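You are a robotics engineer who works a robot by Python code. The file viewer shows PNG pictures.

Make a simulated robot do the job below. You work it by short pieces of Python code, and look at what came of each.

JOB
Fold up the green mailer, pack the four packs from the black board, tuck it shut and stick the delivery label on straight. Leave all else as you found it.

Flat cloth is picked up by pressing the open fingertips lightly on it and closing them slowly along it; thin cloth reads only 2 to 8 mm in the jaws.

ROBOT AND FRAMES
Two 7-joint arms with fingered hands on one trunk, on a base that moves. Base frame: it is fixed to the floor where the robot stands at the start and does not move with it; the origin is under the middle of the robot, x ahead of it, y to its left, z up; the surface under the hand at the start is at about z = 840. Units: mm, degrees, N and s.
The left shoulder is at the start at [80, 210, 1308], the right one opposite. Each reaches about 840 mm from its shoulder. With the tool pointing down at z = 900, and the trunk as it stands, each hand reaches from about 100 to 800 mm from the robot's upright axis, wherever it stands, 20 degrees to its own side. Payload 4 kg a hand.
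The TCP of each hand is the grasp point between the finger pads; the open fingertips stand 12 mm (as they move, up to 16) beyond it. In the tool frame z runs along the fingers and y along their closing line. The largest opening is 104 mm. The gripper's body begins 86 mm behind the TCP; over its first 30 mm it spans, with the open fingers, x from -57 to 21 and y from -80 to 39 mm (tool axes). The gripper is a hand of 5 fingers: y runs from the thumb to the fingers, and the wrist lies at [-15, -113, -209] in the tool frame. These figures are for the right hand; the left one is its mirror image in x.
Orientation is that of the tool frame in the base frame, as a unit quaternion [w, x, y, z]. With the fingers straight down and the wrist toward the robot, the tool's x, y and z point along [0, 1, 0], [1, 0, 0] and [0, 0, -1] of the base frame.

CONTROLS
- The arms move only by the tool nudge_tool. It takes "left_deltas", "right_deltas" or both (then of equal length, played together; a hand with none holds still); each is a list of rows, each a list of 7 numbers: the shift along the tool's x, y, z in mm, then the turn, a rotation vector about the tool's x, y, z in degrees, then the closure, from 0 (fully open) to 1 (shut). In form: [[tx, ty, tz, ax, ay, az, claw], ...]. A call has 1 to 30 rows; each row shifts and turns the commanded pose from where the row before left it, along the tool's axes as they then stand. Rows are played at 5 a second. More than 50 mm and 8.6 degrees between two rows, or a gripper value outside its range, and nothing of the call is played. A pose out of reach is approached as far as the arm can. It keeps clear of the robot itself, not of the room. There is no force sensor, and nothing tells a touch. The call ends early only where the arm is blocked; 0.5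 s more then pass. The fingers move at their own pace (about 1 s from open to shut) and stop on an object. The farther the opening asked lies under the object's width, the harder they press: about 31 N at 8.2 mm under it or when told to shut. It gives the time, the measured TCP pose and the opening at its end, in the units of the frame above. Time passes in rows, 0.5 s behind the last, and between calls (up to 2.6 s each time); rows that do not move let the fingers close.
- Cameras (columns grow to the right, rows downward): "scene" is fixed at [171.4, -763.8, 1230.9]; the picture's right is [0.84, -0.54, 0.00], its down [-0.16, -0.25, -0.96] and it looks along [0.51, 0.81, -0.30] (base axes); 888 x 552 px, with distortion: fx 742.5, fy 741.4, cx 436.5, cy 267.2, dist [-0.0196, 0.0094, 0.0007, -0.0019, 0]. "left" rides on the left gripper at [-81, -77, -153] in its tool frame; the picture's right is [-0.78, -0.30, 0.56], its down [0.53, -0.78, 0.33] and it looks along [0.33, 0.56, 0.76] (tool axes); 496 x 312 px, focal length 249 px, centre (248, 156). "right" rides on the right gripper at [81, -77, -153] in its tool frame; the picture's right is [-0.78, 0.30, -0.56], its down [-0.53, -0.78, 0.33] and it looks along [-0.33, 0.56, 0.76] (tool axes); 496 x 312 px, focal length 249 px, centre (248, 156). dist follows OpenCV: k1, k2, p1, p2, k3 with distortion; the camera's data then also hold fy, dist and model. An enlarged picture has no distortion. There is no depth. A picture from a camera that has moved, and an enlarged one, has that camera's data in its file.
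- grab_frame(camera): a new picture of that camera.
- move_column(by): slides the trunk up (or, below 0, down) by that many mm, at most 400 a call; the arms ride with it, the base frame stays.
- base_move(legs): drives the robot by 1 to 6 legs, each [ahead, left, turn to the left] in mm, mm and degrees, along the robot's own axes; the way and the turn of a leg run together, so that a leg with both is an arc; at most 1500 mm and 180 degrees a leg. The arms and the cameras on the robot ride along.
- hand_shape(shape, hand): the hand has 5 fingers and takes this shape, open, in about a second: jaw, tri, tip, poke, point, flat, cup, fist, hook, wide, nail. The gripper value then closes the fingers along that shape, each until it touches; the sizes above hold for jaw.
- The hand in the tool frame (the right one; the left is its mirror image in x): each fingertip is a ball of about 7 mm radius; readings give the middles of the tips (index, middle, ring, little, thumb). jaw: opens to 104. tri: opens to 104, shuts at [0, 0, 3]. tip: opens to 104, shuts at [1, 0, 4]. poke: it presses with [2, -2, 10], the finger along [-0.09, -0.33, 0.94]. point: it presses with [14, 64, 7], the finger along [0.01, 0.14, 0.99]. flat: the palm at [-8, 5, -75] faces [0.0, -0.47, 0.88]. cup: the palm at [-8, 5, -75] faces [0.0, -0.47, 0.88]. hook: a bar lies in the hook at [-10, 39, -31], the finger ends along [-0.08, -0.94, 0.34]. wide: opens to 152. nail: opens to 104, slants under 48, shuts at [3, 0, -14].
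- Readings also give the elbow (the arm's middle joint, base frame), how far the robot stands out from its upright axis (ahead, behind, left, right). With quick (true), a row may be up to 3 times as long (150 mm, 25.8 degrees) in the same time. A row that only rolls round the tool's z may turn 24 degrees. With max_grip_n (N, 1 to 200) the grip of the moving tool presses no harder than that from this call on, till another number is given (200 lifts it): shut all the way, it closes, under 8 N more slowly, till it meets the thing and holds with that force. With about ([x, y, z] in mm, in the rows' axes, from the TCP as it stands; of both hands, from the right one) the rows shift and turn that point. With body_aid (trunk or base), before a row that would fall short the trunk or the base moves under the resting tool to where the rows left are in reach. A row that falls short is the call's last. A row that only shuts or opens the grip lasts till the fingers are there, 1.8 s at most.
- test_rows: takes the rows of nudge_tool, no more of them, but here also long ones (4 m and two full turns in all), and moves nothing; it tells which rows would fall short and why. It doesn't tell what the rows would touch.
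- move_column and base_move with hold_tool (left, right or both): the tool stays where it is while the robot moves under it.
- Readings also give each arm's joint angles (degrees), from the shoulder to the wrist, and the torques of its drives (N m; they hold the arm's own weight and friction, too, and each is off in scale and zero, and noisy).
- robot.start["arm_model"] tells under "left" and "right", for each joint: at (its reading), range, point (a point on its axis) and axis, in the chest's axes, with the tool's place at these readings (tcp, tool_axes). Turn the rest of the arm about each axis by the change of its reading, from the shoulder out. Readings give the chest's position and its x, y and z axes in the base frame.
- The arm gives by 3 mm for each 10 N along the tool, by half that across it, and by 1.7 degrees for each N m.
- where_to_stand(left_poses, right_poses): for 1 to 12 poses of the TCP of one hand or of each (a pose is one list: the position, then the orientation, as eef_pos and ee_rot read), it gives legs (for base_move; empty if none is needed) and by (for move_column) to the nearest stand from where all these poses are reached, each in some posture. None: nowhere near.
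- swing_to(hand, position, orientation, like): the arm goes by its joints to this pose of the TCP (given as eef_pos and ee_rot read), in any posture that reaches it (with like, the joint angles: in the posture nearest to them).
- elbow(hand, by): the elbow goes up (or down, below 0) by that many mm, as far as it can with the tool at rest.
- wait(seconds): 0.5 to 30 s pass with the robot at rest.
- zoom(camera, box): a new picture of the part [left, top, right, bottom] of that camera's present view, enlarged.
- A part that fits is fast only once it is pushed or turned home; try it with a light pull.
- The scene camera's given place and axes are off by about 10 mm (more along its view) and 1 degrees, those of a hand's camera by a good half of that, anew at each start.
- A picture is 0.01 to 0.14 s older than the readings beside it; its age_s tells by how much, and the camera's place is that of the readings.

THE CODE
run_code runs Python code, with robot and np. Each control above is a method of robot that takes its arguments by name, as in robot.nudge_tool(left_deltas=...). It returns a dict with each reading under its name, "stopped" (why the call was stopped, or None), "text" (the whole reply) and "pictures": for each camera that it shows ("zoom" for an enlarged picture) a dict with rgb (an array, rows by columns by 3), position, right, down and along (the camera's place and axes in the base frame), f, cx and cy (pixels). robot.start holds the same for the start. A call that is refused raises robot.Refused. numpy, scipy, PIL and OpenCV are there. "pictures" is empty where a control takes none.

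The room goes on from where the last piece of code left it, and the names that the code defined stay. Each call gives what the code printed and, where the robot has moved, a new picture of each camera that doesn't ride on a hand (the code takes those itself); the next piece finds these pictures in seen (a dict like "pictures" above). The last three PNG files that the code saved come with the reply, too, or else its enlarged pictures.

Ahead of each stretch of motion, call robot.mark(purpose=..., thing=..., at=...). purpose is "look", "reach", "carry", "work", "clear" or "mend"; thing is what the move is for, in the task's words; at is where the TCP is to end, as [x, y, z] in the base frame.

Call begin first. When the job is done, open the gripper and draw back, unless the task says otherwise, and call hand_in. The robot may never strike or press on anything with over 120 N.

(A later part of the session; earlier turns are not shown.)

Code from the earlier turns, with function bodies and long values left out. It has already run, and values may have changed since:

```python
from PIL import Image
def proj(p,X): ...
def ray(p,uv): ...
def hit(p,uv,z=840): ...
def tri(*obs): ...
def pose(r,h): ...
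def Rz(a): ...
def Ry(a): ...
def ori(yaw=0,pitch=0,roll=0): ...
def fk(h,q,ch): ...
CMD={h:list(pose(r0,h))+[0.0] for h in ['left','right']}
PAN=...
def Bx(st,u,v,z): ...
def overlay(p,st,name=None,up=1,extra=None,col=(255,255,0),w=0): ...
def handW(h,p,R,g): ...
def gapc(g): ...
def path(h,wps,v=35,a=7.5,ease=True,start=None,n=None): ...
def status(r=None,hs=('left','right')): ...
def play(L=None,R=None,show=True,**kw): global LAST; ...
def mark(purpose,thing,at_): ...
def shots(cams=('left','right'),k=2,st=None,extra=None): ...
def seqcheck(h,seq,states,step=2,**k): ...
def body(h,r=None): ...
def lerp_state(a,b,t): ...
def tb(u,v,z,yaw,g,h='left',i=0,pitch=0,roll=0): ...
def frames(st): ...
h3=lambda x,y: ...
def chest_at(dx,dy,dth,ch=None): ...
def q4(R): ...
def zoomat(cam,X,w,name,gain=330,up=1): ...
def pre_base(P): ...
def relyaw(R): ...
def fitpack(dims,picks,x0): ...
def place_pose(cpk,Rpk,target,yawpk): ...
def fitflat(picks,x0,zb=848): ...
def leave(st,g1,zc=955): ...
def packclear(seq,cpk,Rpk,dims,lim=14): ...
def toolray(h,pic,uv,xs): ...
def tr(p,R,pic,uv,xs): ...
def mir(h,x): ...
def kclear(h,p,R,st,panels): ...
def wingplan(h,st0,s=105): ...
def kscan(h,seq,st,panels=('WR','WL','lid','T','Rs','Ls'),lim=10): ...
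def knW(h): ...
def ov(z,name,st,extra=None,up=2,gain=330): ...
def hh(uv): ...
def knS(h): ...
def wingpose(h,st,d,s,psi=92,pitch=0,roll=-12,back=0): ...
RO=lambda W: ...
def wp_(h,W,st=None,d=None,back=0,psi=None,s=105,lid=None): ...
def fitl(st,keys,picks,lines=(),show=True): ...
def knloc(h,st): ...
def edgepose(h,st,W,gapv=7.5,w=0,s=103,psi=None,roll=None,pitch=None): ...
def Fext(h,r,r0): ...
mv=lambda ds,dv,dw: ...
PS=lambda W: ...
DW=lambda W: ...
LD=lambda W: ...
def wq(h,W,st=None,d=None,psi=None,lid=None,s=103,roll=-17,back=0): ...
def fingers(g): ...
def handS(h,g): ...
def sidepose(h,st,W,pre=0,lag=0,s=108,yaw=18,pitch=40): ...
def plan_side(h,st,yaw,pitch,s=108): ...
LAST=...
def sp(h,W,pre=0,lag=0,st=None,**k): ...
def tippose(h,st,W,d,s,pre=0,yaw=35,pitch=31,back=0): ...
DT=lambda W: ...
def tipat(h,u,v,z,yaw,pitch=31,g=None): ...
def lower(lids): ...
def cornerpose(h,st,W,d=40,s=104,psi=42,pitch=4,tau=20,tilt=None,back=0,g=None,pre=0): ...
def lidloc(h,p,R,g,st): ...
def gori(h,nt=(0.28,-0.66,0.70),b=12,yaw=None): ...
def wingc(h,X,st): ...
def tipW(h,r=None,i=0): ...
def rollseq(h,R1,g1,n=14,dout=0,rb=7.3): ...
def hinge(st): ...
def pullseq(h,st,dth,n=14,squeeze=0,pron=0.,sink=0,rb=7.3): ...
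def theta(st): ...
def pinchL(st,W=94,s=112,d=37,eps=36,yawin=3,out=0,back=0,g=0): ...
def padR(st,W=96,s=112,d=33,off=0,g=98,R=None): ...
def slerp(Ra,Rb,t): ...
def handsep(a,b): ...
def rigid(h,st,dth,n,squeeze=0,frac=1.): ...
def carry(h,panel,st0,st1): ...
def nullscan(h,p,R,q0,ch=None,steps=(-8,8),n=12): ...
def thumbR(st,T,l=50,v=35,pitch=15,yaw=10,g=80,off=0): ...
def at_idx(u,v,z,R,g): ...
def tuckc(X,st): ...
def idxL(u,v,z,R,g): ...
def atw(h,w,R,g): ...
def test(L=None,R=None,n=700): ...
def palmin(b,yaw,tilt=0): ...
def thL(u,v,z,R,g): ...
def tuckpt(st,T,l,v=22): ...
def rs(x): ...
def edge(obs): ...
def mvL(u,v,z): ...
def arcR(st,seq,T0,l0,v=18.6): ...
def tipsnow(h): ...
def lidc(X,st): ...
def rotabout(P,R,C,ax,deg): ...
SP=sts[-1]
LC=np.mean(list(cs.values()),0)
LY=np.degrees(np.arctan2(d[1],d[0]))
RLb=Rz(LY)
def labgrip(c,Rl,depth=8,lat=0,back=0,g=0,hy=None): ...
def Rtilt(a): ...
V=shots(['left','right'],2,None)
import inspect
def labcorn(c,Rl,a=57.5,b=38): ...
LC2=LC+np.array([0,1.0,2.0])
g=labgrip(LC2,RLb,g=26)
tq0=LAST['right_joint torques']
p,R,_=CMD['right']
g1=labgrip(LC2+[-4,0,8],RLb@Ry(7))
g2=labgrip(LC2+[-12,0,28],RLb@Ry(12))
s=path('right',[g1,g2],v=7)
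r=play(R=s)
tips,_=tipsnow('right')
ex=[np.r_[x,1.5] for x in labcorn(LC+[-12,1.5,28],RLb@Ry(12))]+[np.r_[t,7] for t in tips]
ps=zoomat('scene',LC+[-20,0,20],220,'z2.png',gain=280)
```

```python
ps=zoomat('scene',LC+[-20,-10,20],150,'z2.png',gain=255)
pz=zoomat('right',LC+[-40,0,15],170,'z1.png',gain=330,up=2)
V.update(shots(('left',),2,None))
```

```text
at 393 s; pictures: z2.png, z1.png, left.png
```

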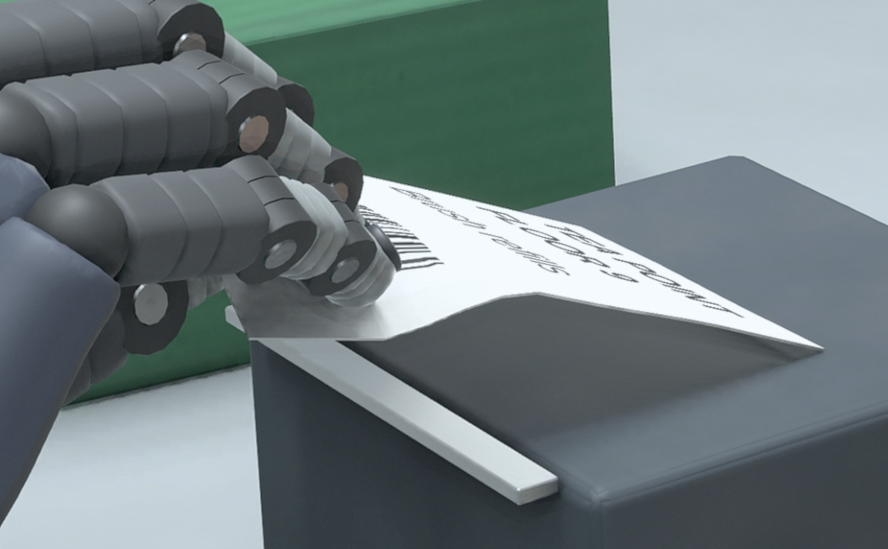

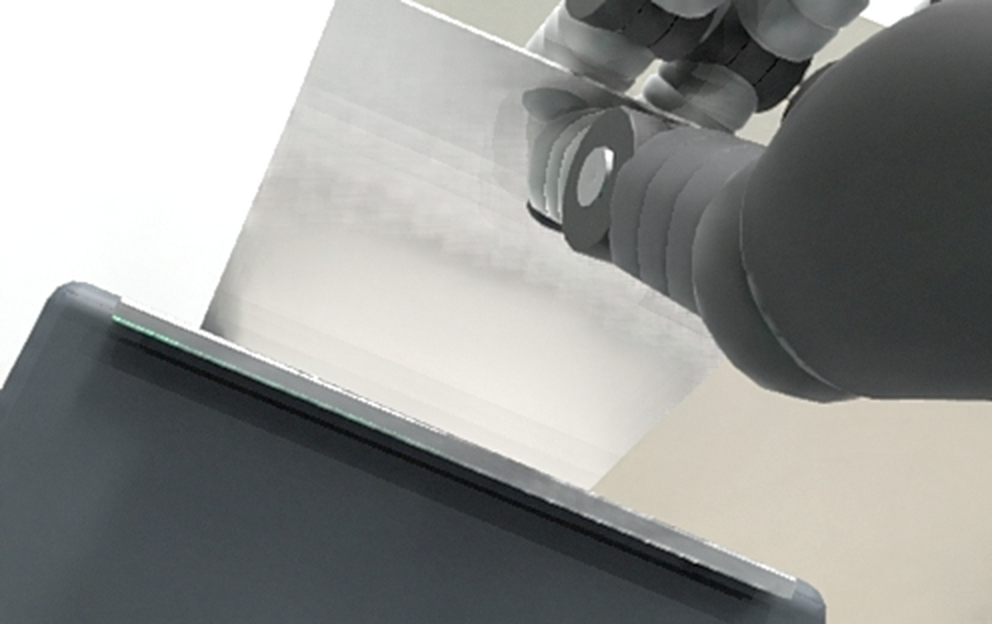

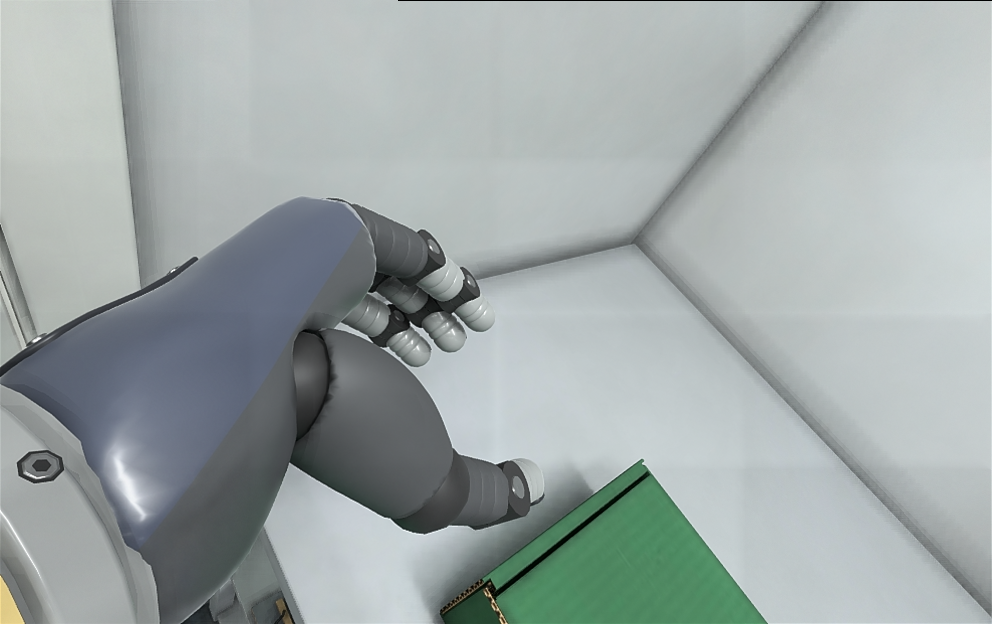

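```python
g1=labgrip(LC2+[-12,12,62],RLb@Ry(10))
g2=labgrip(np.array([485,20,1015.]),Rz(2)@Ry(8))
print(g1[0],g2[0])
s=path('right',[g1+(14,),g2],v=24)
test(R=s,n=300)
```

```text
[ 430.61106551 -100.48189718  997.00876071] [ 436.50642361   18.306567   1021.81948195]
every row is in reach
right fingertips at the last pose, as now bent (base frame): [[438.0, 25.0, 1026.0], [445.0, 9.0, 1025.0], [444.0, -8.0, 1020.0], [439.0, -26.0, 1024.0], [438.0, 19.0, 1016.0]]
at 393 s; pictures: scene
```

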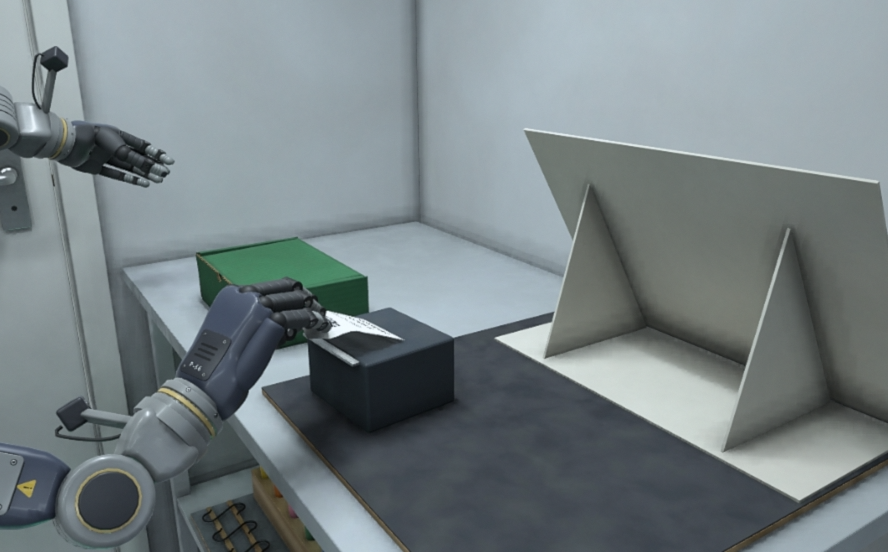

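```python
mark('carry','delivery label',g2[0])
r=play(R=s)
tips,_=tipsnow('right');print(tips)
V.update(shots(('right',),2,None))
ps=zoomat('scene',np.array([480,20,1000.]),200,'z2.png',gain=255)
```

```text
rows 10 t 396.4 chest [-23.0, -3.1, 1278.8] 
right pos [ 434.6   16.5 1020.8] err [-1.9 -1.8 -1. ] rot err [ 0.1 -0.2  0.1] gap 0.0 q [43.4, -23.1, -56.8, 84.3, -24.6, 47.6, 7.9] el [-56.3, -134.3, 1007.0]
   tips [[7.1, 6.2, 4.0], [-10.0, 5.8, 4.7], [-26.9, 0.7, -0.9], [-41.7, 4.0, -12.5], [0.5, -4.8, 4.0]] tq [0.83, -2.79, -2.04, 6.03, 0.06, 1.14, -0.06]
[[ 438.   25. 1026.]
 [ 444.   10. 1025.]
 [ 444.   -8. 1020.]
 [ 439.  -26. 1024.]
 [ 438.   19. 1016.]]
at 396 s; pictures: scene, right.png, z2.png
```

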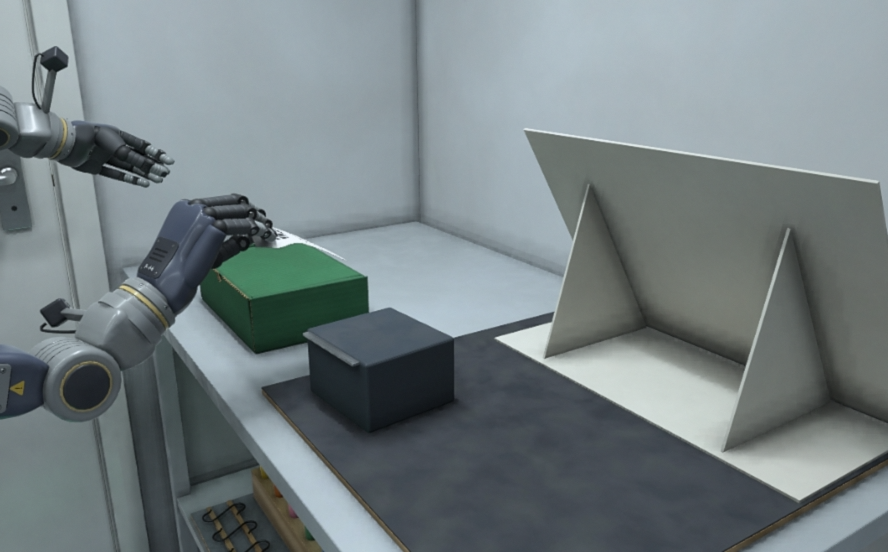

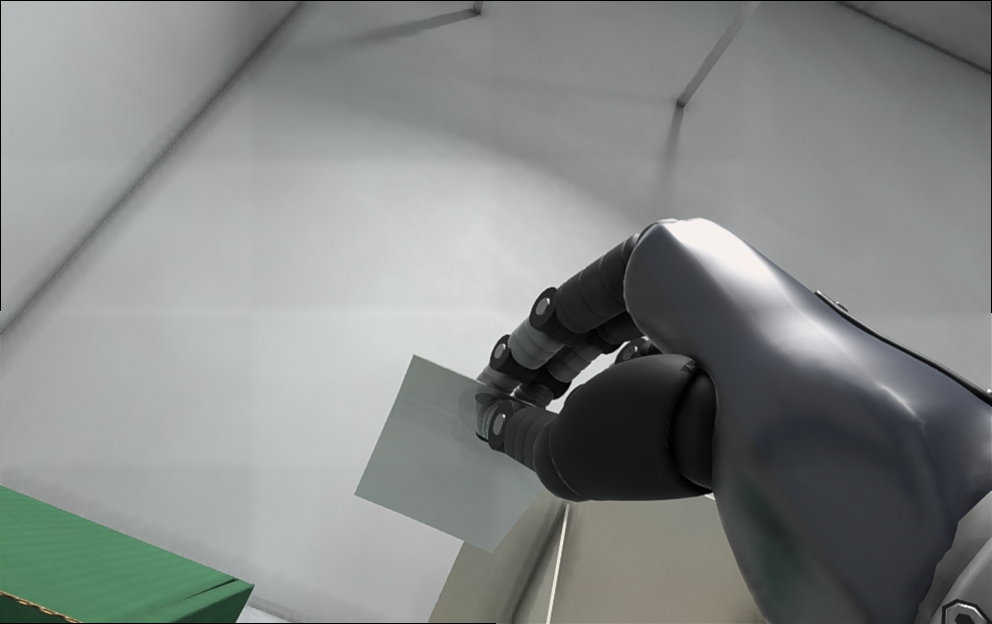

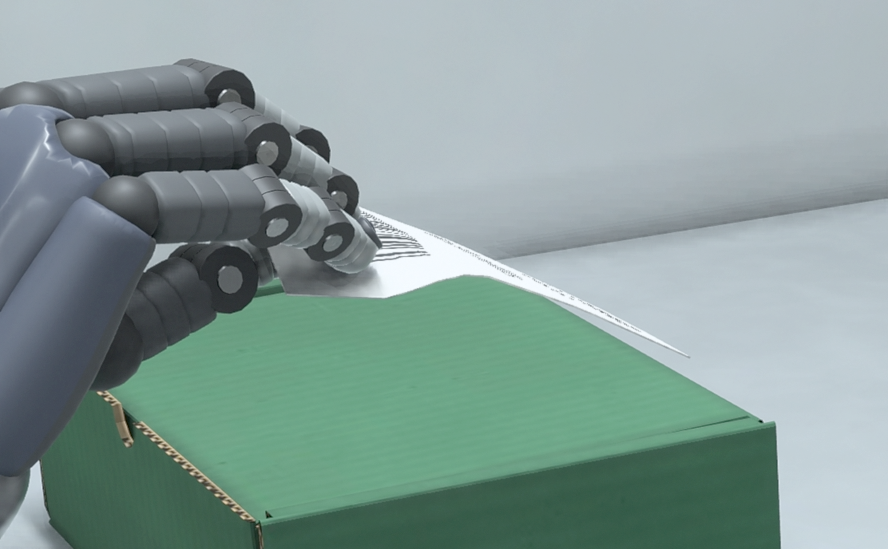

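```python
ps=zoomat('scene',np.array([485,5,995.]),130,'z2.png',gain=240)
pz=zoomat('right',np.array([475,20,995.]),180,'z1.png',gain=400,up=2)
```

```text
at 396 s; pictures: z2.png, z1.png
```

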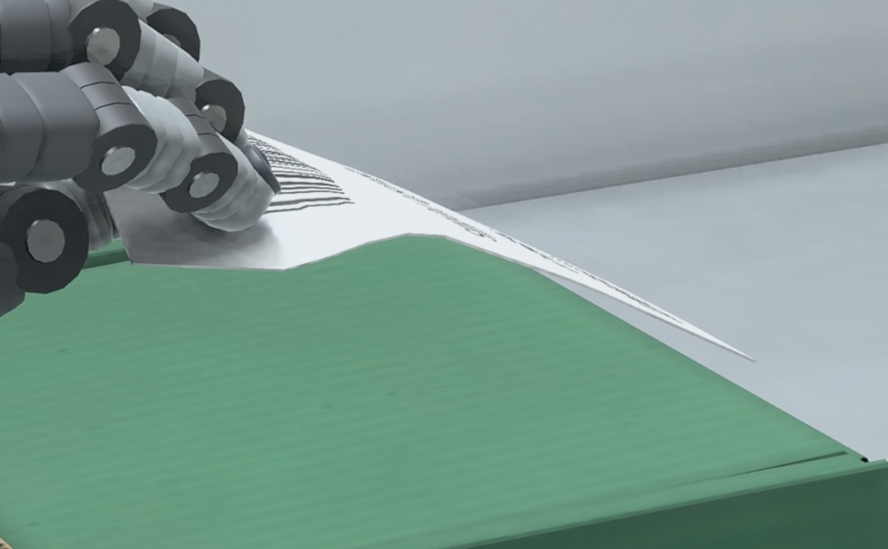

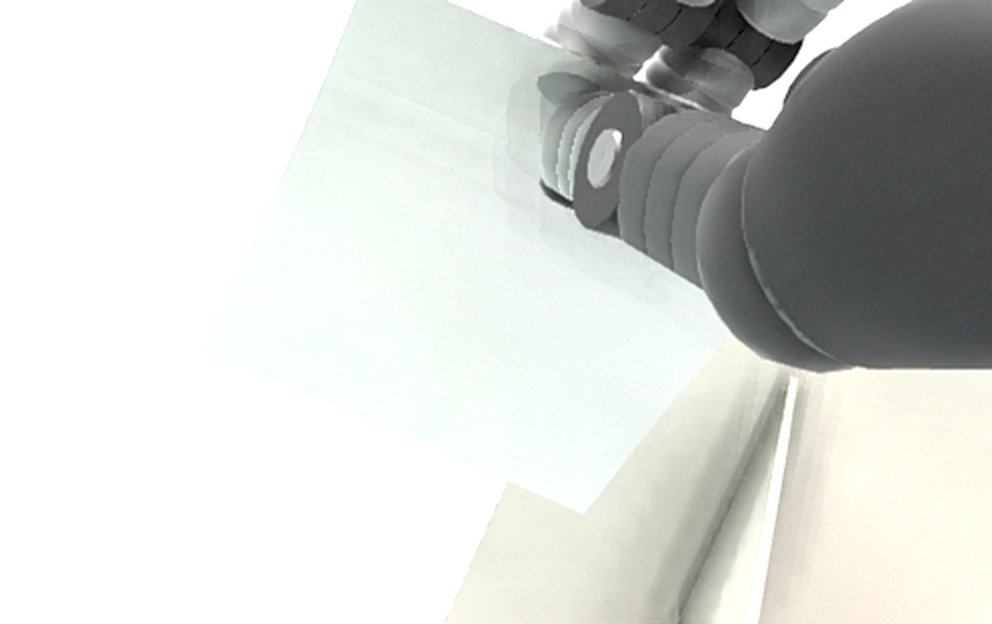

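```python
pz=zoomat('right',np.array([470,20,1003.]),200,'z1.png',gain=270,up=2)
X,e=tri((ps,(755,360)),(V['right'],(492,553)));print('tr',X,e)
pR,RR=pose(LAST,'right');print(pR)
print(proj(V['right'],X))
for uv in [(132,263),(283,269),(408,234),(445,236),(755,360)]:
    d=ray(ps,uv);# plane y=const
    t=(X[1]-ps['position'][1])/d[1];print(uv,(ps['position']+t*d).round(1))
d=ray(V['right'],(355,494));o=V['right']['position']
for t in np.arange(250,340,10): 
    Y=o+t*d;print(t,Y.round(1),np.linalg.norm(Y-X).round(1),proj(ps,Y).round(0))
```

```text
tr [531.65638068 -13.60659336 976.68224465] [np.float64(1.0), np.float64(1.0)]
[ 434.6   16.5 1020.8]
[492.08370763 550.73301551]
(132, 263) [ 426.2  -13.6 1011.5]
(283, 269) [ 450.5  -13.6 1006.6]
(408, 234) [ 471.7  -13.6 1009.1]
(445, 236) [ 477.9  -13.6 1007.8]
(755, 360) [531.5 -13.6 977.8]
250 [504.5  60.3 976.3] 78.7 [435. 294.]
260 [514.4  60.9 976.7] 76.5 [486. 282.]
270 [524.4  61.6 977.1] 75.5 [536. 271.]
280 [534.4  62.2 977.5] 75.8 [586. 260.]
290 [544.4  62.8 977.9] 77.5 [635. 248.]
300 [554.3  63.4 978.2] 80.3 [683. 237.]
310 [564.3  64.1 978.6] 84.3 [731. 226.]
320 [574.3  64.7 979. ] 89.2 [778. 215.]
330 [584.3  65.3 979.4] 94.9 [825. 205.]
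at 396 s; pictures: z1.png
```

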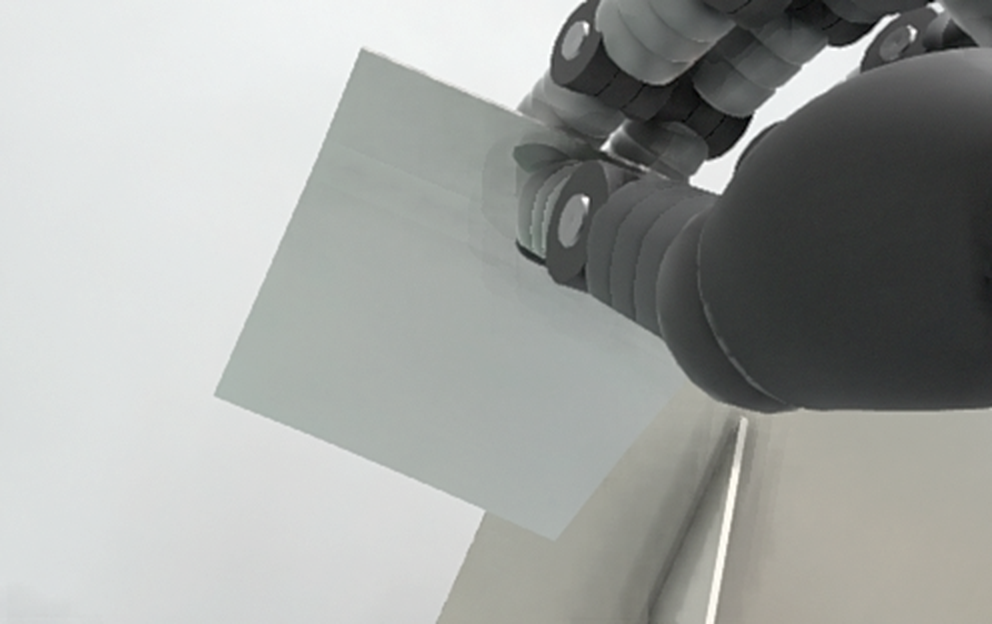

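```python
def atx(p,uv,x): d=ray(p,uv);return p['position']+d*(x-p['position'][0])/d[0]
TRc,e=tri((ps,(755,360)),(pz,hh((554,541))));print('tr',TRc.round(1),e)
for x in (420,424,428): print('nl',atx(pz,hh((362,47)),x).round(1))
for x in (526,529,532): Y=atx(pz,hh((214,396)),x);print('fl',Y.round(1),np.linalg.norm(Y-TRc).round(1))
print(np.array(LC), LY)
pb=zoomat('scene',Bx(SP,0,0,40),220,'z2.png',gain=270)
overlay(pb,SP,'z3.png')
print(SP); print({k:v[3] for k,v in PAN.items()})
```

```text
tr [531.8 -13.3 976.5] [np.float64(1.1), np.float64(1.1)]
nl [ 420.    56.8 1020.7]
nl [ 424.    57.1 1022. ]
nl [ 428.    57.4 1023.3]
fl [526.   61.9 976.7] 75.4
fl [529.   62.1 976.8] 75.4
fl [532.   62.3 976.9] 75.6
[ 490.57474346 -108.18221899  924.5       ] 6.305238598379296
{'x': 528.5, 'y': 224.42, 'yaw': -0.25, 'B': 86, 'lid': 95, 'BR': 90, 'BL': 90, 'WR': 88.5, 'F': 88.5, 'FR': 90, 'Ro': 90, 'Rs': 88, 'Ri': 92, 'FL': 90, 'Lo': 90, 'tilt': 0, 'Ls': 88, 'Li': 92, 'WL': 93, 'T': 84}
{'base': [(-79, -123), (79, -123), (79, 123), (-79, 123)], 'F': [(-79, -120.5), (-79, 120.5), (-152, 120.5), (-152, 11), (-141, 0), (-152, -11), (-152, -120.5)], 'B': [(79, -120.5), (79, 120.5), (152, 120.5), (152, -120.5)], 'FR': [(-82, -120), (-82, -190), (-86, -194.5), (-133.5, -194.5), (-146.5, -170), (-149.7, -120)], 'FL': [(-149.7, 120), (-146.5, 170), (-133.5, 194.5), (-86, 194.5), (-82, 190), (-82, 120)], 'BR': [(149.7, -120), (146.5, -170), (133.5, -194.5), (86, -194.5), (82, -190), (82, -120)], 'BL': [(82, 120), (82, 190), (86, 194.5), (133.5, 194.5), (146.5, 170), (149.7, 120)], 'Ro': [(-80.5, -123), (80.5, -123), (80.5, -197), (-80.5, -197)], 'Rs': [(-76.5, -197), (76.5, -197), (76.5, -203), (-76.5, -203)], 'Ri': [(-76.5, -203), (76.5, -203), (73, -273.6), (56, -273.6), (55, -277), (27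, -277), (26, -273.6), (-26, -273.6), (-27, -277), (-55, -277), (-56, -273.6), (-73, -273.6)], 'Lo': [(-80.5, 197), (80.5, 197), (80.5, 123), (-80.5, 123)], 'Ls': [(-76.5, 203), (76.5, 203), (76.5, 197), (-76.5, 197)], 'Li': [(-73, 273.6), (-56, 273.6), (-55, 277), (-27, 277), (-26, 273.6), (26, 273.6), (27, 277), (55, 277), (56, 273.6), (73, 273.6), (76.5, 203), (-76.5, 203)], 'lid': [(152, -112.5), (152, 112.5), (307, 112.5), (307, -112.5)], 'WR': [(154.5, -112), (299.5, -112), (277.5, -176), (220, -176), (190, -160), (170, -144), (160, -131)], 'WL': [(160, 131), (170, 144), (190, 160), (220, 176), (277.5, 176), (299.5, 112), (154.5, 112)], 'T': [(307, -107), (307, 107), (354, 107), (368, 101), (374, 87), (374, -87), (368, -101), (354, -107)]}
at 396 s; pictures: z2.png, z3.png
```

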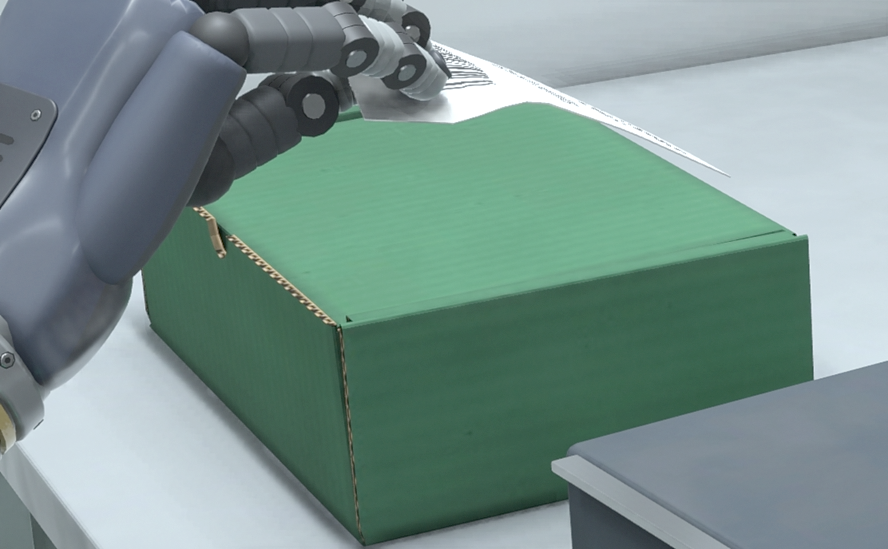

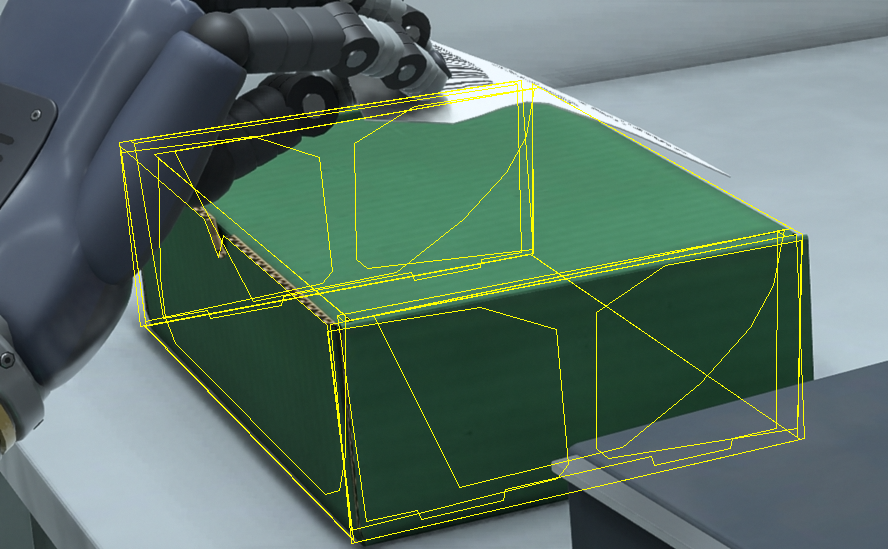

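```python
import cv2
c=proj(V['right'],np.array([470,20,1005.]))/2
box=[int(c[0]-62),int(c[1]-42),int(c[0]+62),int(c[1]+62)]
acc=[]
for i in range(6):
    q=robot.zoom(camera='right',box=box)['pictures']['zoom'];acc.append(q['rgb'].astype(float))
A=np.mean(acc,0).mean(2);print(A.shape)
B=cv2.GaussianBlur(A,(0,0),1.0)-cv2.GaussianBlur(A,(0,0),7)
Image.fromarray(np.clip(128+B*45,0,255).astype('uint8')).resize((A.shape[1]*2,A.shape[0]*2),Image.LANCZOS).save('z1.png')
ps2=zoomat('scene',np.array([465,-5,1008.]),70,'z2.png',gain=225)
```

```text
(312, 496)
at 396 s; pictures: z1.png, z2.png
```

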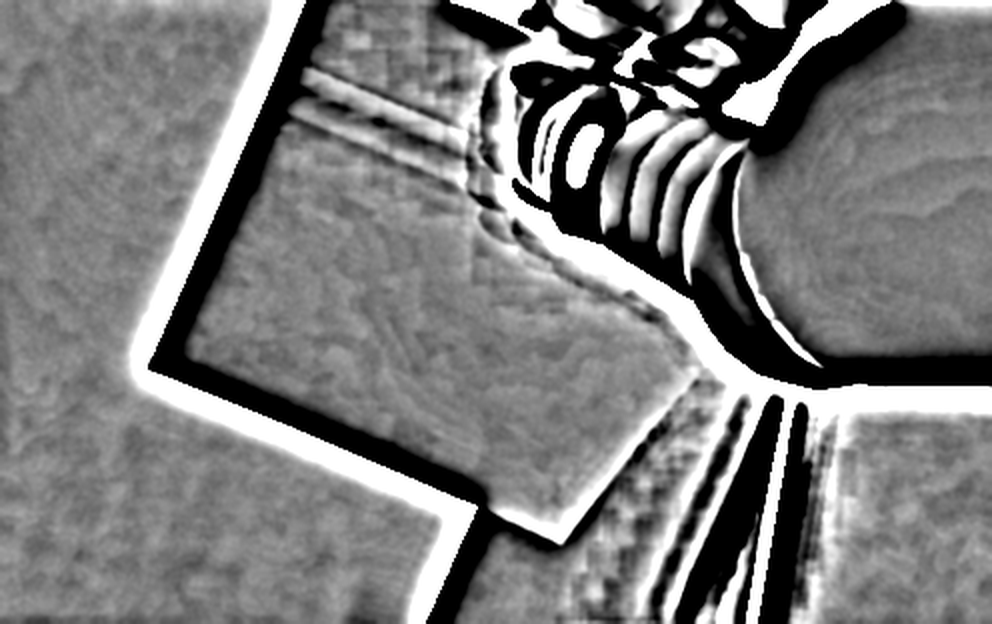

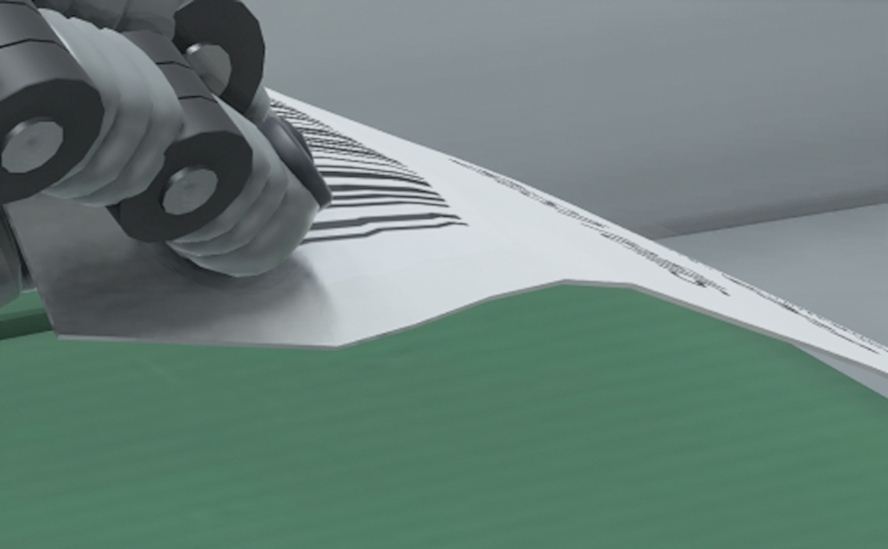

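```python
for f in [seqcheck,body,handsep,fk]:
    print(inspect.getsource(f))
status(LAST)
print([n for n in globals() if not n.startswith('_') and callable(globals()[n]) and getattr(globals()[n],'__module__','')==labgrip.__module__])
```

```text
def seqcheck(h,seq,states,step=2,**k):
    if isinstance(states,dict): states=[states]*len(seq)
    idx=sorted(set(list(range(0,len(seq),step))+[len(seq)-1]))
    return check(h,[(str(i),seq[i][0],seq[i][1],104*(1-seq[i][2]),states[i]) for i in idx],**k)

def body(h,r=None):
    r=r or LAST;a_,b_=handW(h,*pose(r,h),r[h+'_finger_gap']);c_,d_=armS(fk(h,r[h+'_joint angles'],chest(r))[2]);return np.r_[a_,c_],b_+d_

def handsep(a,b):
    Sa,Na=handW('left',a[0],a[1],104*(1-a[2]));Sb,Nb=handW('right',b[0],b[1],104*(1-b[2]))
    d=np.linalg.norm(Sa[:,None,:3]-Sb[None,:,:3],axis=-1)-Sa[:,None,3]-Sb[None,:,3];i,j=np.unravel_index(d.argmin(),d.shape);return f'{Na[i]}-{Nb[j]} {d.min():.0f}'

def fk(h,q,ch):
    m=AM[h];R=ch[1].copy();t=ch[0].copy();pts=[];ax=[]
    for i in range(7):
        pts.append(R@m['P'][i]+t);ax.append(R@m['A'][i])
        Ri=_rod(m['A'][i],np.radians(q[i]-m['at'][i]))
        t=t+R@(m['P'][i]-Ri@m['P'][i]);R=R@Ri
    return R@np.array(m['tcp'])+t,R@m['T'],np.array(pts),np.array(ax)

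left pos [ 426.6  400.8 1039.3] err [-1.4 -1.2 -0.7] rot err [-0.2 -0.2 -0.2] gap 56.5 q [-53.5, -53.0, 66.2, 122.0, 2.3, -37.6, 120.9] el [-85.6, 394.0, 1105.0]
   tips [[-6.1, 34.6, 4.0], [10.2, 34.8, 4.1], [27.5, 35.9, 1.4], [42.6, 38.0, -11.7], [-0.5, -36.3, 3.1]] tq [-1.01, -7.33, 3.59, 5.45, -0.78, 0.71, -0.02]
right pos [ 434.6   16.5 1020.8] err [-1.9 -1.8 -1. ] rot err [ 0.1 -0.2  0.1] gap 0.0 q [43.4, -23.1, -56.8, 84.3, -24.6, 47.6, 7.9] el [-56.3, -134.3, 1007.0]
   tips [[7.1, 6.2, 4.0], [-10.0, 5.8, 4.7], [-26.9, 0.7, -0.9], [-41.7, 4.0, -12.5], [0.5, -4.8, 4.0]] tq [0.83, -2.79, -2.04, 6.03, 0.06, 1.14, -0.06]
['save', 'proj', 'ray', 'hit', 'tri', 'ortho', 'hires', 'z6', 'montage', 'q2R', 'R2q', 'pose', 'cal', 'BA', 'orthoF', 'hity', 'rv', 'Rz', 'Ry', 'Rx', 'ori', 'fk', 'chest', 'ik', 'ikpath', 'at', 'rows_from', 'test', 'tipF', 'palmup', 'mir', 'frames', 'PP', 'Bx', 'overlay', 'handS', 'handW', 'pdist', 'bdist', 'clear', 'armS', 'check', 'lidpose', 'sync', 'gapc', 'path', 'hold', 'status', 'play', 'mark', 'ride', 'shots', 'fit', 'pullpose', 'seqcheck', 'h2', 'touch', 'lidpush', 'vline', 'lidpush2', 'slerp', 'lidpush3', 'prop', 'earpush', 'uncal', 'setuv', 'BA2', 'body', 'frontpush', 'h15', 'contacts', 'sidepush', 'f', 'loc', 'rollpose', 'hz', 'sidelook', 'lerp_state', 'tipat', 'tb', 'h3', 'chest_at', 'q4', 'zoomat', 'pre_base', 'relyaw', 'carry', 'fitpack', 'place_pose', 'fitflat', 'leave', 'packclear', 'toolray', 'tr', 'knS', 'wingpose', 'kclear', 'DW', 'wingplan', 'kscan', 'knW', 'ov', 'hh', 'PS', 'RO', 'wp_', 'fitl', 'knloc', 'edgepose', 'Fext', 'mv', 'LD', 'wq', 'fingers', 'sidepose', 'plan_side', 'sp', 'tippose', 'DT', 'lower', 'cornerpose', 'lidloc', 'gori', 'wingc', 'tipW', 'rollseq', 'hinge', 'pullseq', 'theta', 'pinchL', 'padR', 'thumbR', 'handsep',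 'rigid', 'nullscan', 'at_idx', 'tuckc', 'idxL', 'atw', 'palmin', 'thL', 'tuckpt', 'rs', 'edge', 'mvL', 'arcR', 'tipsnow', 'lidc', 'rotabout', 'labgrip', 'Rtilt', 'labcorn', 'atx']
at 396 s; pictures: none, as the robot has not moved
```

```python
def atz(p,uv,z): return hit(p,uv,z)
# label in the tool frame (from the commanded pose, so that tracking offsets cancel)
pc,Rc,_=CMD['right']
FM=(np.array([530.2,24.4,976.7])-pR)@RR   # far edge middle, tool frame
print('far mid',FM.round(1))
def rp(tilt,pinch,yaw=-0.25-0.5,g=0):
    "right hand: label frame tilted nose-down, TCP at box coords"
    R=Rz(yaw)@Ry(tilt)@ori(18,90,0);return Bx(SP,*pinch),R,gapc(g)
for tilt in (8,15,20,25,30):
    for z in (73.5+20,):
        w=rp(tilt,(-45,-4,z));S,N=handW('right',w[0],w[1],0)
        low=S[:,2]-S[:,3]-(840+73.5);on=S[:,0]+S[:,3]>SP['x']-82
        i=np.argmin(np.where(on,low,99));print(tilt,z,N[i],low[i].round(1),S[i].round(0),'far',(w[1]@FM).round(1))
for tilt in (15,20,25):
    s=path('right',[rp(tilt,(-40,-4,140)),rp(tilt,(-45,-4,94))]);seqcheck('right',s,SP,step=6,w=.0001);test(R=s,n=200)
```

```text
far mid [-27.2 -30.6  97.3]
8 93.5 th -2.8 [441. 208. 920.  10.] far [ 95.7   3.  -44.4]
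15 93.5 th 2.5 [439. 208. 926.  10.] far [ 89.6   3.1 -55.7]
20 93.5 th_tip 5.7 [483. 221. 927.   8.] far [ 84.4   3.1 -63.3]
25 93.5 th_tip 5.8 [482. 221. 927.   8.] far [ 78.6   3.2 -70.4]
30 93.5 th_tip 5.9 [482. 221. 927.   8.] far [ 72.1   3.3 -77. ]
0        [ 50 -23 -65  82 -22  45   4]  el [ -46 -130 1006] wr [236 -48 939] [] 
6        [ 93 -45 -97  40 -28  56 -19]  el [  47   -6 1065] wr [270 142 929] [] 
9        [105 -46 -90  20 -41  70 -19]  el [  91   -7 1069] wr [265 144 877] ['F:th 3', 'lid:th 5', 'T:th 6'] 
every row is in reach
right fingertips at the last pose, as now bent (base frame): [[485.0, 228.0, 940.0], [490.0, 212.0, 938.0], [489.0, 194.0, 933.0], [484.0, 176.0, 938.0], [484.0, 221.0, 930.0]]
0        [ 49 -23 -65  83 -22  45   4]  el [ -47 -129 1006] wr [235 -48 940] [] 
6        [ 89 -46 -94  46 -27  49 -18]  el [  32   -1 1071] wr [266 142 948] [] 
9        [ 98 -44 -96  29 -29  60 -19]  el [  64   -9 1063] wr [261 145 895] ['F:th 6', 'lid:th_tip 6', 'T:th 8'] 
every row is in reach
right fingertips at the last pose, as now bent (base frame): [[486.0, 228.0, 939.0], [491.0, 212.0, 938.0], [489.0, 194.0, 933.0], [485.0, 176.0, 937.0], [484.0, 221.0, 930.0]]
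0        [ 49 -23 -65  83 -23  44   4]  el [ -48 -129 1007] wr [234 -48 942] [] 
6        [ 86 -48 -91  51 -27  41 -19]  el [  20    6 1079] wr [263 142 967] [] 
9        [ 93 -46 -92  37 -27  51 -19]  el [  46   -2 1069] wr [258 145 915] ['F:th 9', 'lid:th_tip 6', 'T:th 11'] 
every row is in reach
right fingertips at the last pose, as now bent (base frame): [[486.0, 228.0, 939.0], [491.0, 212.0, 937.0], [489.0, 194.0, 932.0], [485.0, 176.0, 937.0], [483.0, 221.0, 929.0]]
at 396 s; pictures: scene
```

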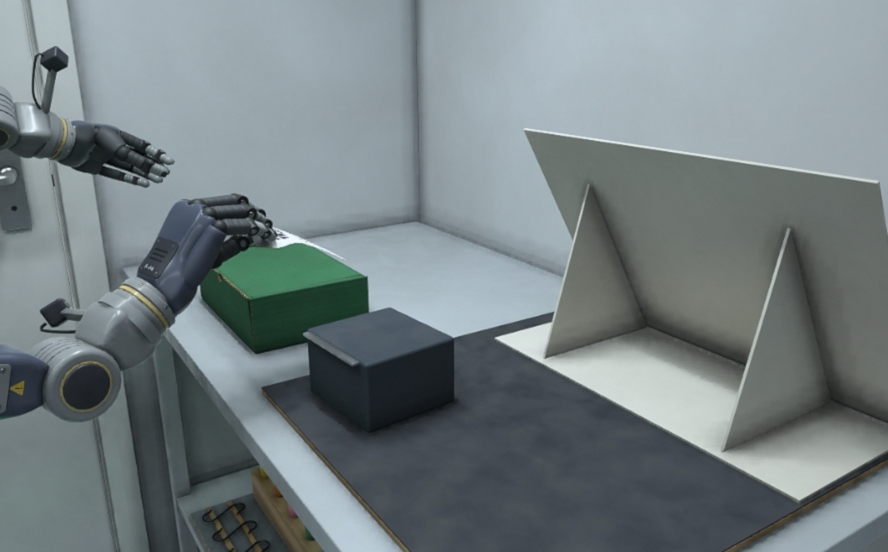

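```python
def lp(u,v,h,yaw=-15,pitch=-2,roll=5.5,g=20):
    "left hand: middle fingertip's underside h above the lid at box (u,v)"
    R=ori(yaw,pitch,roll);t=np.array([10.5,g/2+7,4.])
    return Bx(SP,u,v,73.5+7+h)-R@t,R,gapc(g)
for roll in (5.5,-5.5):
    w=lp(42,0,0,roll=roll);T_=np.array([[-6,17,4],[10.5,17,4],[27.5,18,.7],[43,20,-12],[0,-18,3.7]]);print(roll,(w[0]+T_@w[1].T-Bx(SP,0,0,73.5+7)).round(1).tolist())
```

```text
5.5 [[37.7, -16.0, -1.6], [42.0, -0.2, 0.0], [47.4, 15.6, 4.9], [53.4, 28.7, 18.9], [5.5, -1.4, 0.5]]
-5.5 [[37.7, -16.0, 1.6], [42.0, -0.2, 0.0], [47.5, 16.2, 1.6], [54.2, 31.6, 12.7], [5.6, -1.1, 2.5]]
at 396 s; pictures: none, as the robot has not moved
```

```python
def lp(u,v,h,yaw=-15,pitch=-2,roll=-5.5,g=20):
    R=ori(yaw,pitch,roll);t=np.array([10.5,g/2+7,4.])
    return Bx(SP,u,v,73.5+7+h)-R@t,R,gapc(g)
Rh=rp(8,(-35,-3,131));Rl=rp(22,(-40,-3,95))
Lh=lp(42,58,60,yaw=-20,pitch=6)
sR=path('right',[Rh],v=26);sL=path('left',[Lh],v=26);print(len(sR),len(sL))
n=max(len(sR),len(sL));sR=path('right',[Rh],v=26,n=n);sL=path('left',[Lh],v=26,n=n)
o=seqcheck('left',sL,SP,step=3,w=.0001);o2=seqcheck('right',sR,SP,step=3,w=.0001)
print([handsep(a,b) for a,b in zip(sL[::2],sR[::2])],handsep(Lh,Rh),handsep(lp(42,0,0),Rl),handsep(lp(42,0,15),Rl))
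test(L=sL,R=sR,n=600)
s2=sL+path('left',[lp(42,0,0),lp(-38,0,0)],start=Lh);seqcheck('left',s2[len(sL):],SP,step=3,w=.0001,q0=o[-1][0]);test(L=s2,n=300)
```

```text
11 16
0        [-55 -53  67 121   3 -37 118]  el [ -81  399 1103] wr [ 216  355 1131] [] 
3        [-66 -62  68 116   9 -29 111]  el [ -51  447 1146] wr [ 240  370 1130] [] 
6        [-75 -64  75 109  35 -26  72]  el [ -10  464 1151] wr [ 279  384 1139] [] 
9        [-87 -64  84 101  60 -33  33]  el [  44  473 1149] wr [ 333  388 1154] [] 
12       [-101  -64   92   92   70  -44    8]  el [ 109  469 1146] wr [ 393  375 1170] [] 
15       [-105  -64   94   90   73  -48   -5] e19 el [ 127  465 1146] wr [ 410  365 1171] [] 
0        [ 46 -22 -60  83 -23  46   6]  el [ -50 -136 1005] wr [232 -63 935] [] 
3        [ 59 -24 -76  75 -21  48  -1]  el [ -31 -116 1006] wr [243 -21 926] [] 
6        [ 74 -28 -88  65 -23  53  -5]  el [  -9  -83 1015] wr [254  24 915] [] 
9        [ 85 -34 -95  53 -27  58  -9]  el [  19  -50 1030] wr [265  69 905] [] 
12       [  97  -41 -100   36  -31   65  -15]  el [  59  -24 1049] wr [276 114 894] [] 
15       [105 -49 -80  22 -56  73 -17] e11 el [  95    6 1084] wr [275 147 889] [] 
['wrist-cam 285', 'wrist-cam 269', 'th_tip-idx_tip 245', 'th_tip-idx_tip 205', 'th_tip-idx_tip 166', 'th_tip-idx_tip 127', 'th_tip-idx_tip 89', 'th_tip-idx_tip 58'] th_tip-idx_tip 53 th-mid_tip 22 th-mid_tip 23
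left hand would fall short: row 15, 16 (row 15: joint 1, 2 at its end (1 is at the shoulder); short by 5.0 mm and 2.0 degrees; another posture of the arm reaches the last pose; with body_aid the robot looks for a place from which the rows are in reach)
left fingertips at the last pose, as now bent (base frame): [[582.0, 260.0, 986.0], [588.0, 276.0, 984.0], [594.0, 292.0, 986.0], [600.0, 306.0, 998.0], [517.0, 289.0, 979.0]]
right fingertips at the last pose, as now bent (base frame): [[495.0, 229.0, 977.0], [500.0, 213.0, 976.0], [499.0, 195.0, 971.0], [494.0, 177.0, 975.0], [494.0, 222.0, 96
0        [-105  -64   91   91   70  -47   -1] e25 el [ 127  465 1147] wr [ 406  354 1162] [] 
3        [-105  -64   81   95   60  -43   15] e54 el [ 128  467 1150] wr [ 388  318 1128] ['lid:mid_tip -0'] 
6        [-105  -64   79  102   54  -50   23] e8 el [ 128  467 1151] wr [ 369  288 1137] ['F:th_tip 8', 'lid:mid_tip 1', 'T:th_tip 6'] 
left hand would fall short: row 15, 16, 17, 18, 19 (row 15: joint 1, 2 at its end (1 is at the shoulder); short by 5.0 mm and 2.0 degrees; another posture of the arm reaches the last pose; with body_aid the robot looks for a place from which the rows are in reach)
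left fingertips at the last pose, a
at 396 s; pictures: scene
```

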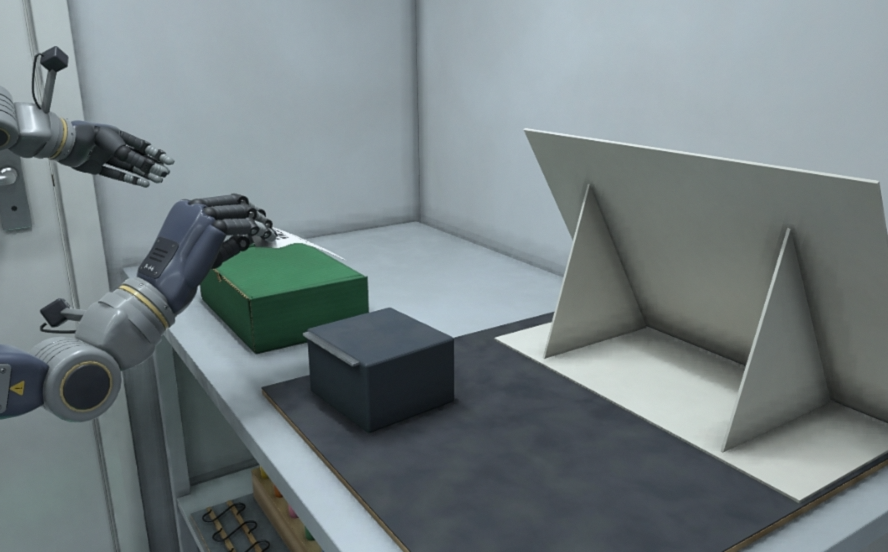

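```python
Rh=rp(14,(-29,-3,138));Rl=rp(21,(-40,-3,94))
print((Rh[0]+Rh[1]@FM-Bx(SP,0,0,73.5)).round(1))
sR=path('right',[Rh],v=26)
o2=seqcheck('right',sR,SP,step=4,w=.0001)
print('far edge z',[round((p+R@FM)[2]) for p,R,c in sR])
test(R=sR+path('right',[Rl],start=Rh),n=400)
def rpress(u,v,h,yaw=15,pitch=-1,roll=5.5,g=23):
    R=ori(yaw,pitch,roll);t=np.array([-10.5,g/2+7,4.])
    return Bx(SP,u,v,73.5+7+h)-R@t,R,gapc(g)
w=rpress(42,0,0);T_=np.array([[6,18.5,4],[-10.5,18.5,4],[-27.5,19.5,.7],[-43,21,-12],[0,-19.5,3.7]]);print((w[0]+T_@w[1].T-Bx(SP,0,0,73.5+7)).round(1).tolist())
for g_ in (23,60):
    s2=sR+path('right',[Rl,rp(30,(-75,-10,100)),rpress(-38,0,30,g=g_),rpress(44,0,0,g=g_)],start=Rh);test(R=s2,n=300)
```

```text
[61.6  0.2 10.3]
0        [ 47 -22 -61  83 -23  46   6]  el [ -49 -135 1005] wr [233 -60 936] [] 
4        [ 73 -29 -87  67 -23  48  -5]  el [ -13  -79 1018] wr [254  27 927] [] 
8        [ 93 -42 -97  42 -29  57 -15]  el [  46  -17 1055] wr [276 120 919] [] 
10       [100 -46 -99  32 -31  60 -19]  el [  71   -6 1067] wr [282 145 916] [] 
far edge z [975, 971, 965, 960, 954, 948, 943, 937, 932, 927, 925]
every row is in reach
right fingertips at the last pose, as now bent (base frame): [[491.0, 229.0, 939.0], [496.0, 213.0, 938.0], [494.0, 195.0, 933.0], [490.0, 177.0, 938.0], [488.0, 222.0, 930.0]]
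[[37.7, 15.7, 1.6], [42.0, -0.2, 0.0], [47.5, -16.6, 1.6], [53.5, -32.2, 12.8], [2.6, -0.0, 2.0]]
right hand would fall short: row 27, 28, 29 (row 27: joint 1, 2 at its end (1 is at the shoulder); short by 21.0 mm and 0.0 degrees; another posture of the arm reaches the last pose; with body_aid the robot looks for a place from which the rows are in reach)
right fingertips at the last pose, as now
right hand would fall short: row 28, 29 (row 28: joint 1, 2 at its end (1 is at the shoulder); short by 27.0 mm and 0.0 degrees; another posture of the arm reaches the last pose; with body_aid the robot looks for a place from which the rows are in reach)
right fingertips at the last pose, as now ben
at 396 s; pictures: scene
```

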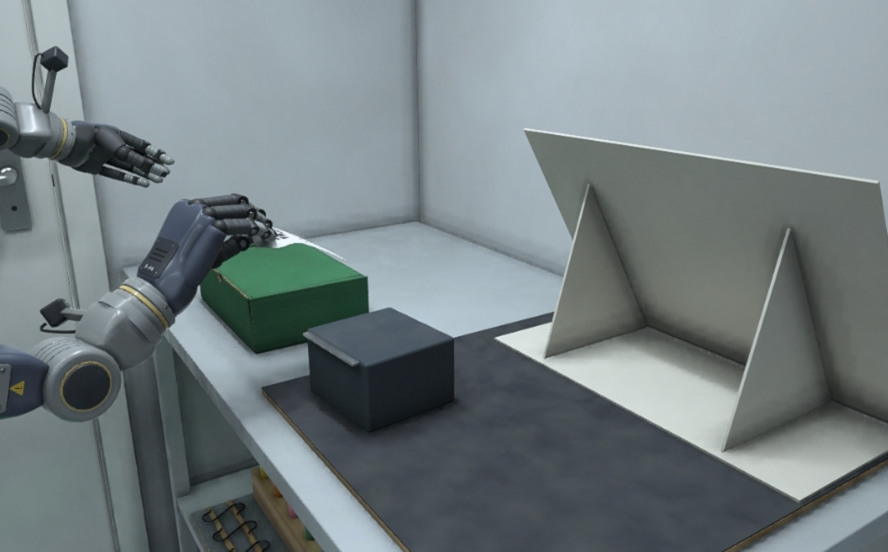

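```python
mark('carry','delivery label',Rh[0])
r=play(R=sR)
pR2,RR2=pose(r,'right')
FL_=(np.array([528.6,62.1,976.8])-pR)@RR;FR_=(TRc-pR)@RR;NL_=(np.array([424,57.1,1022])-pR)@RR
ex=[np.r_[pR2+RR2@x,1.5] for x in (FL_,FR_,NL_)]
print([ (e[:3]-Bx(SP,0,0,73.5)).round(1) for e in ex])
V.update(shots(('right',),2,SP,extra=ex))
ps=zoomat('scene',Bx(SP,0,0,70),200,'z2.png',gain=245)
pl=zoomat('left',Bx(SP,40,60,74),200,'z1.png',gain=300,up=2)
```

```text
rows 11 t 399.2 chest [-22.1, -2.7, 1279.0] 
right pos [497.9 221.8 976.6] err [-1.6  0.3 -2.9] rot err [ 0.1 -0.1  0.3] gap 0.0 q [98.7, -45.2, -98.4, 33.0, -31.0, 60.6, -18.3] el [67.7, -9.4, 1064.4]
   tips [[4.9, 5.5, 2.8], [-9.8, 5.2, 3.5], [-26.9, 0.7, -0.9], [-41.7, 4.0, -12.5], [0.5, -4.8, 4.0]] tq [0.81, -13.51, -2.77, 3.96, -0.43, 0.95, -0.01]
[array([60.2, 38.7,  7.7]), array([ 59.9, -36.7,   7.4]), array([-39.2,  38.4,  63.8])]
Traceback (most recent call last):
  File "code303", line 9, in <module>
    pl=zoomat('left',Bx(SP,40,60,74),200,'z1.png',gain=300,up=2)
  File "code139", line 7, in zoomat
    p=robot.zoom(camera=cam,box=[int(max(c[0]-w/2,0)),int(max(c[1]-h/2,0)),int(max(c[0]-w/2,0)+w),int(max(c[1]-h/2,0)+h)])['pictures']['zoom']
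      ~~~~~~~~~~^^^^^^^^^^^^^^^^^^^^^^^^^^^^^^^^^^^^^^^^^^^^^^^^^^^^^^^^^^^^^^^^^^^^^^^^^^^^^^^^^^^^^^^^^^^^^^^^^^^^^^^^^^
Refused: 344 is not a number from 0 to 312
at 399 s; pictures: scene, right.png, z2.png
```

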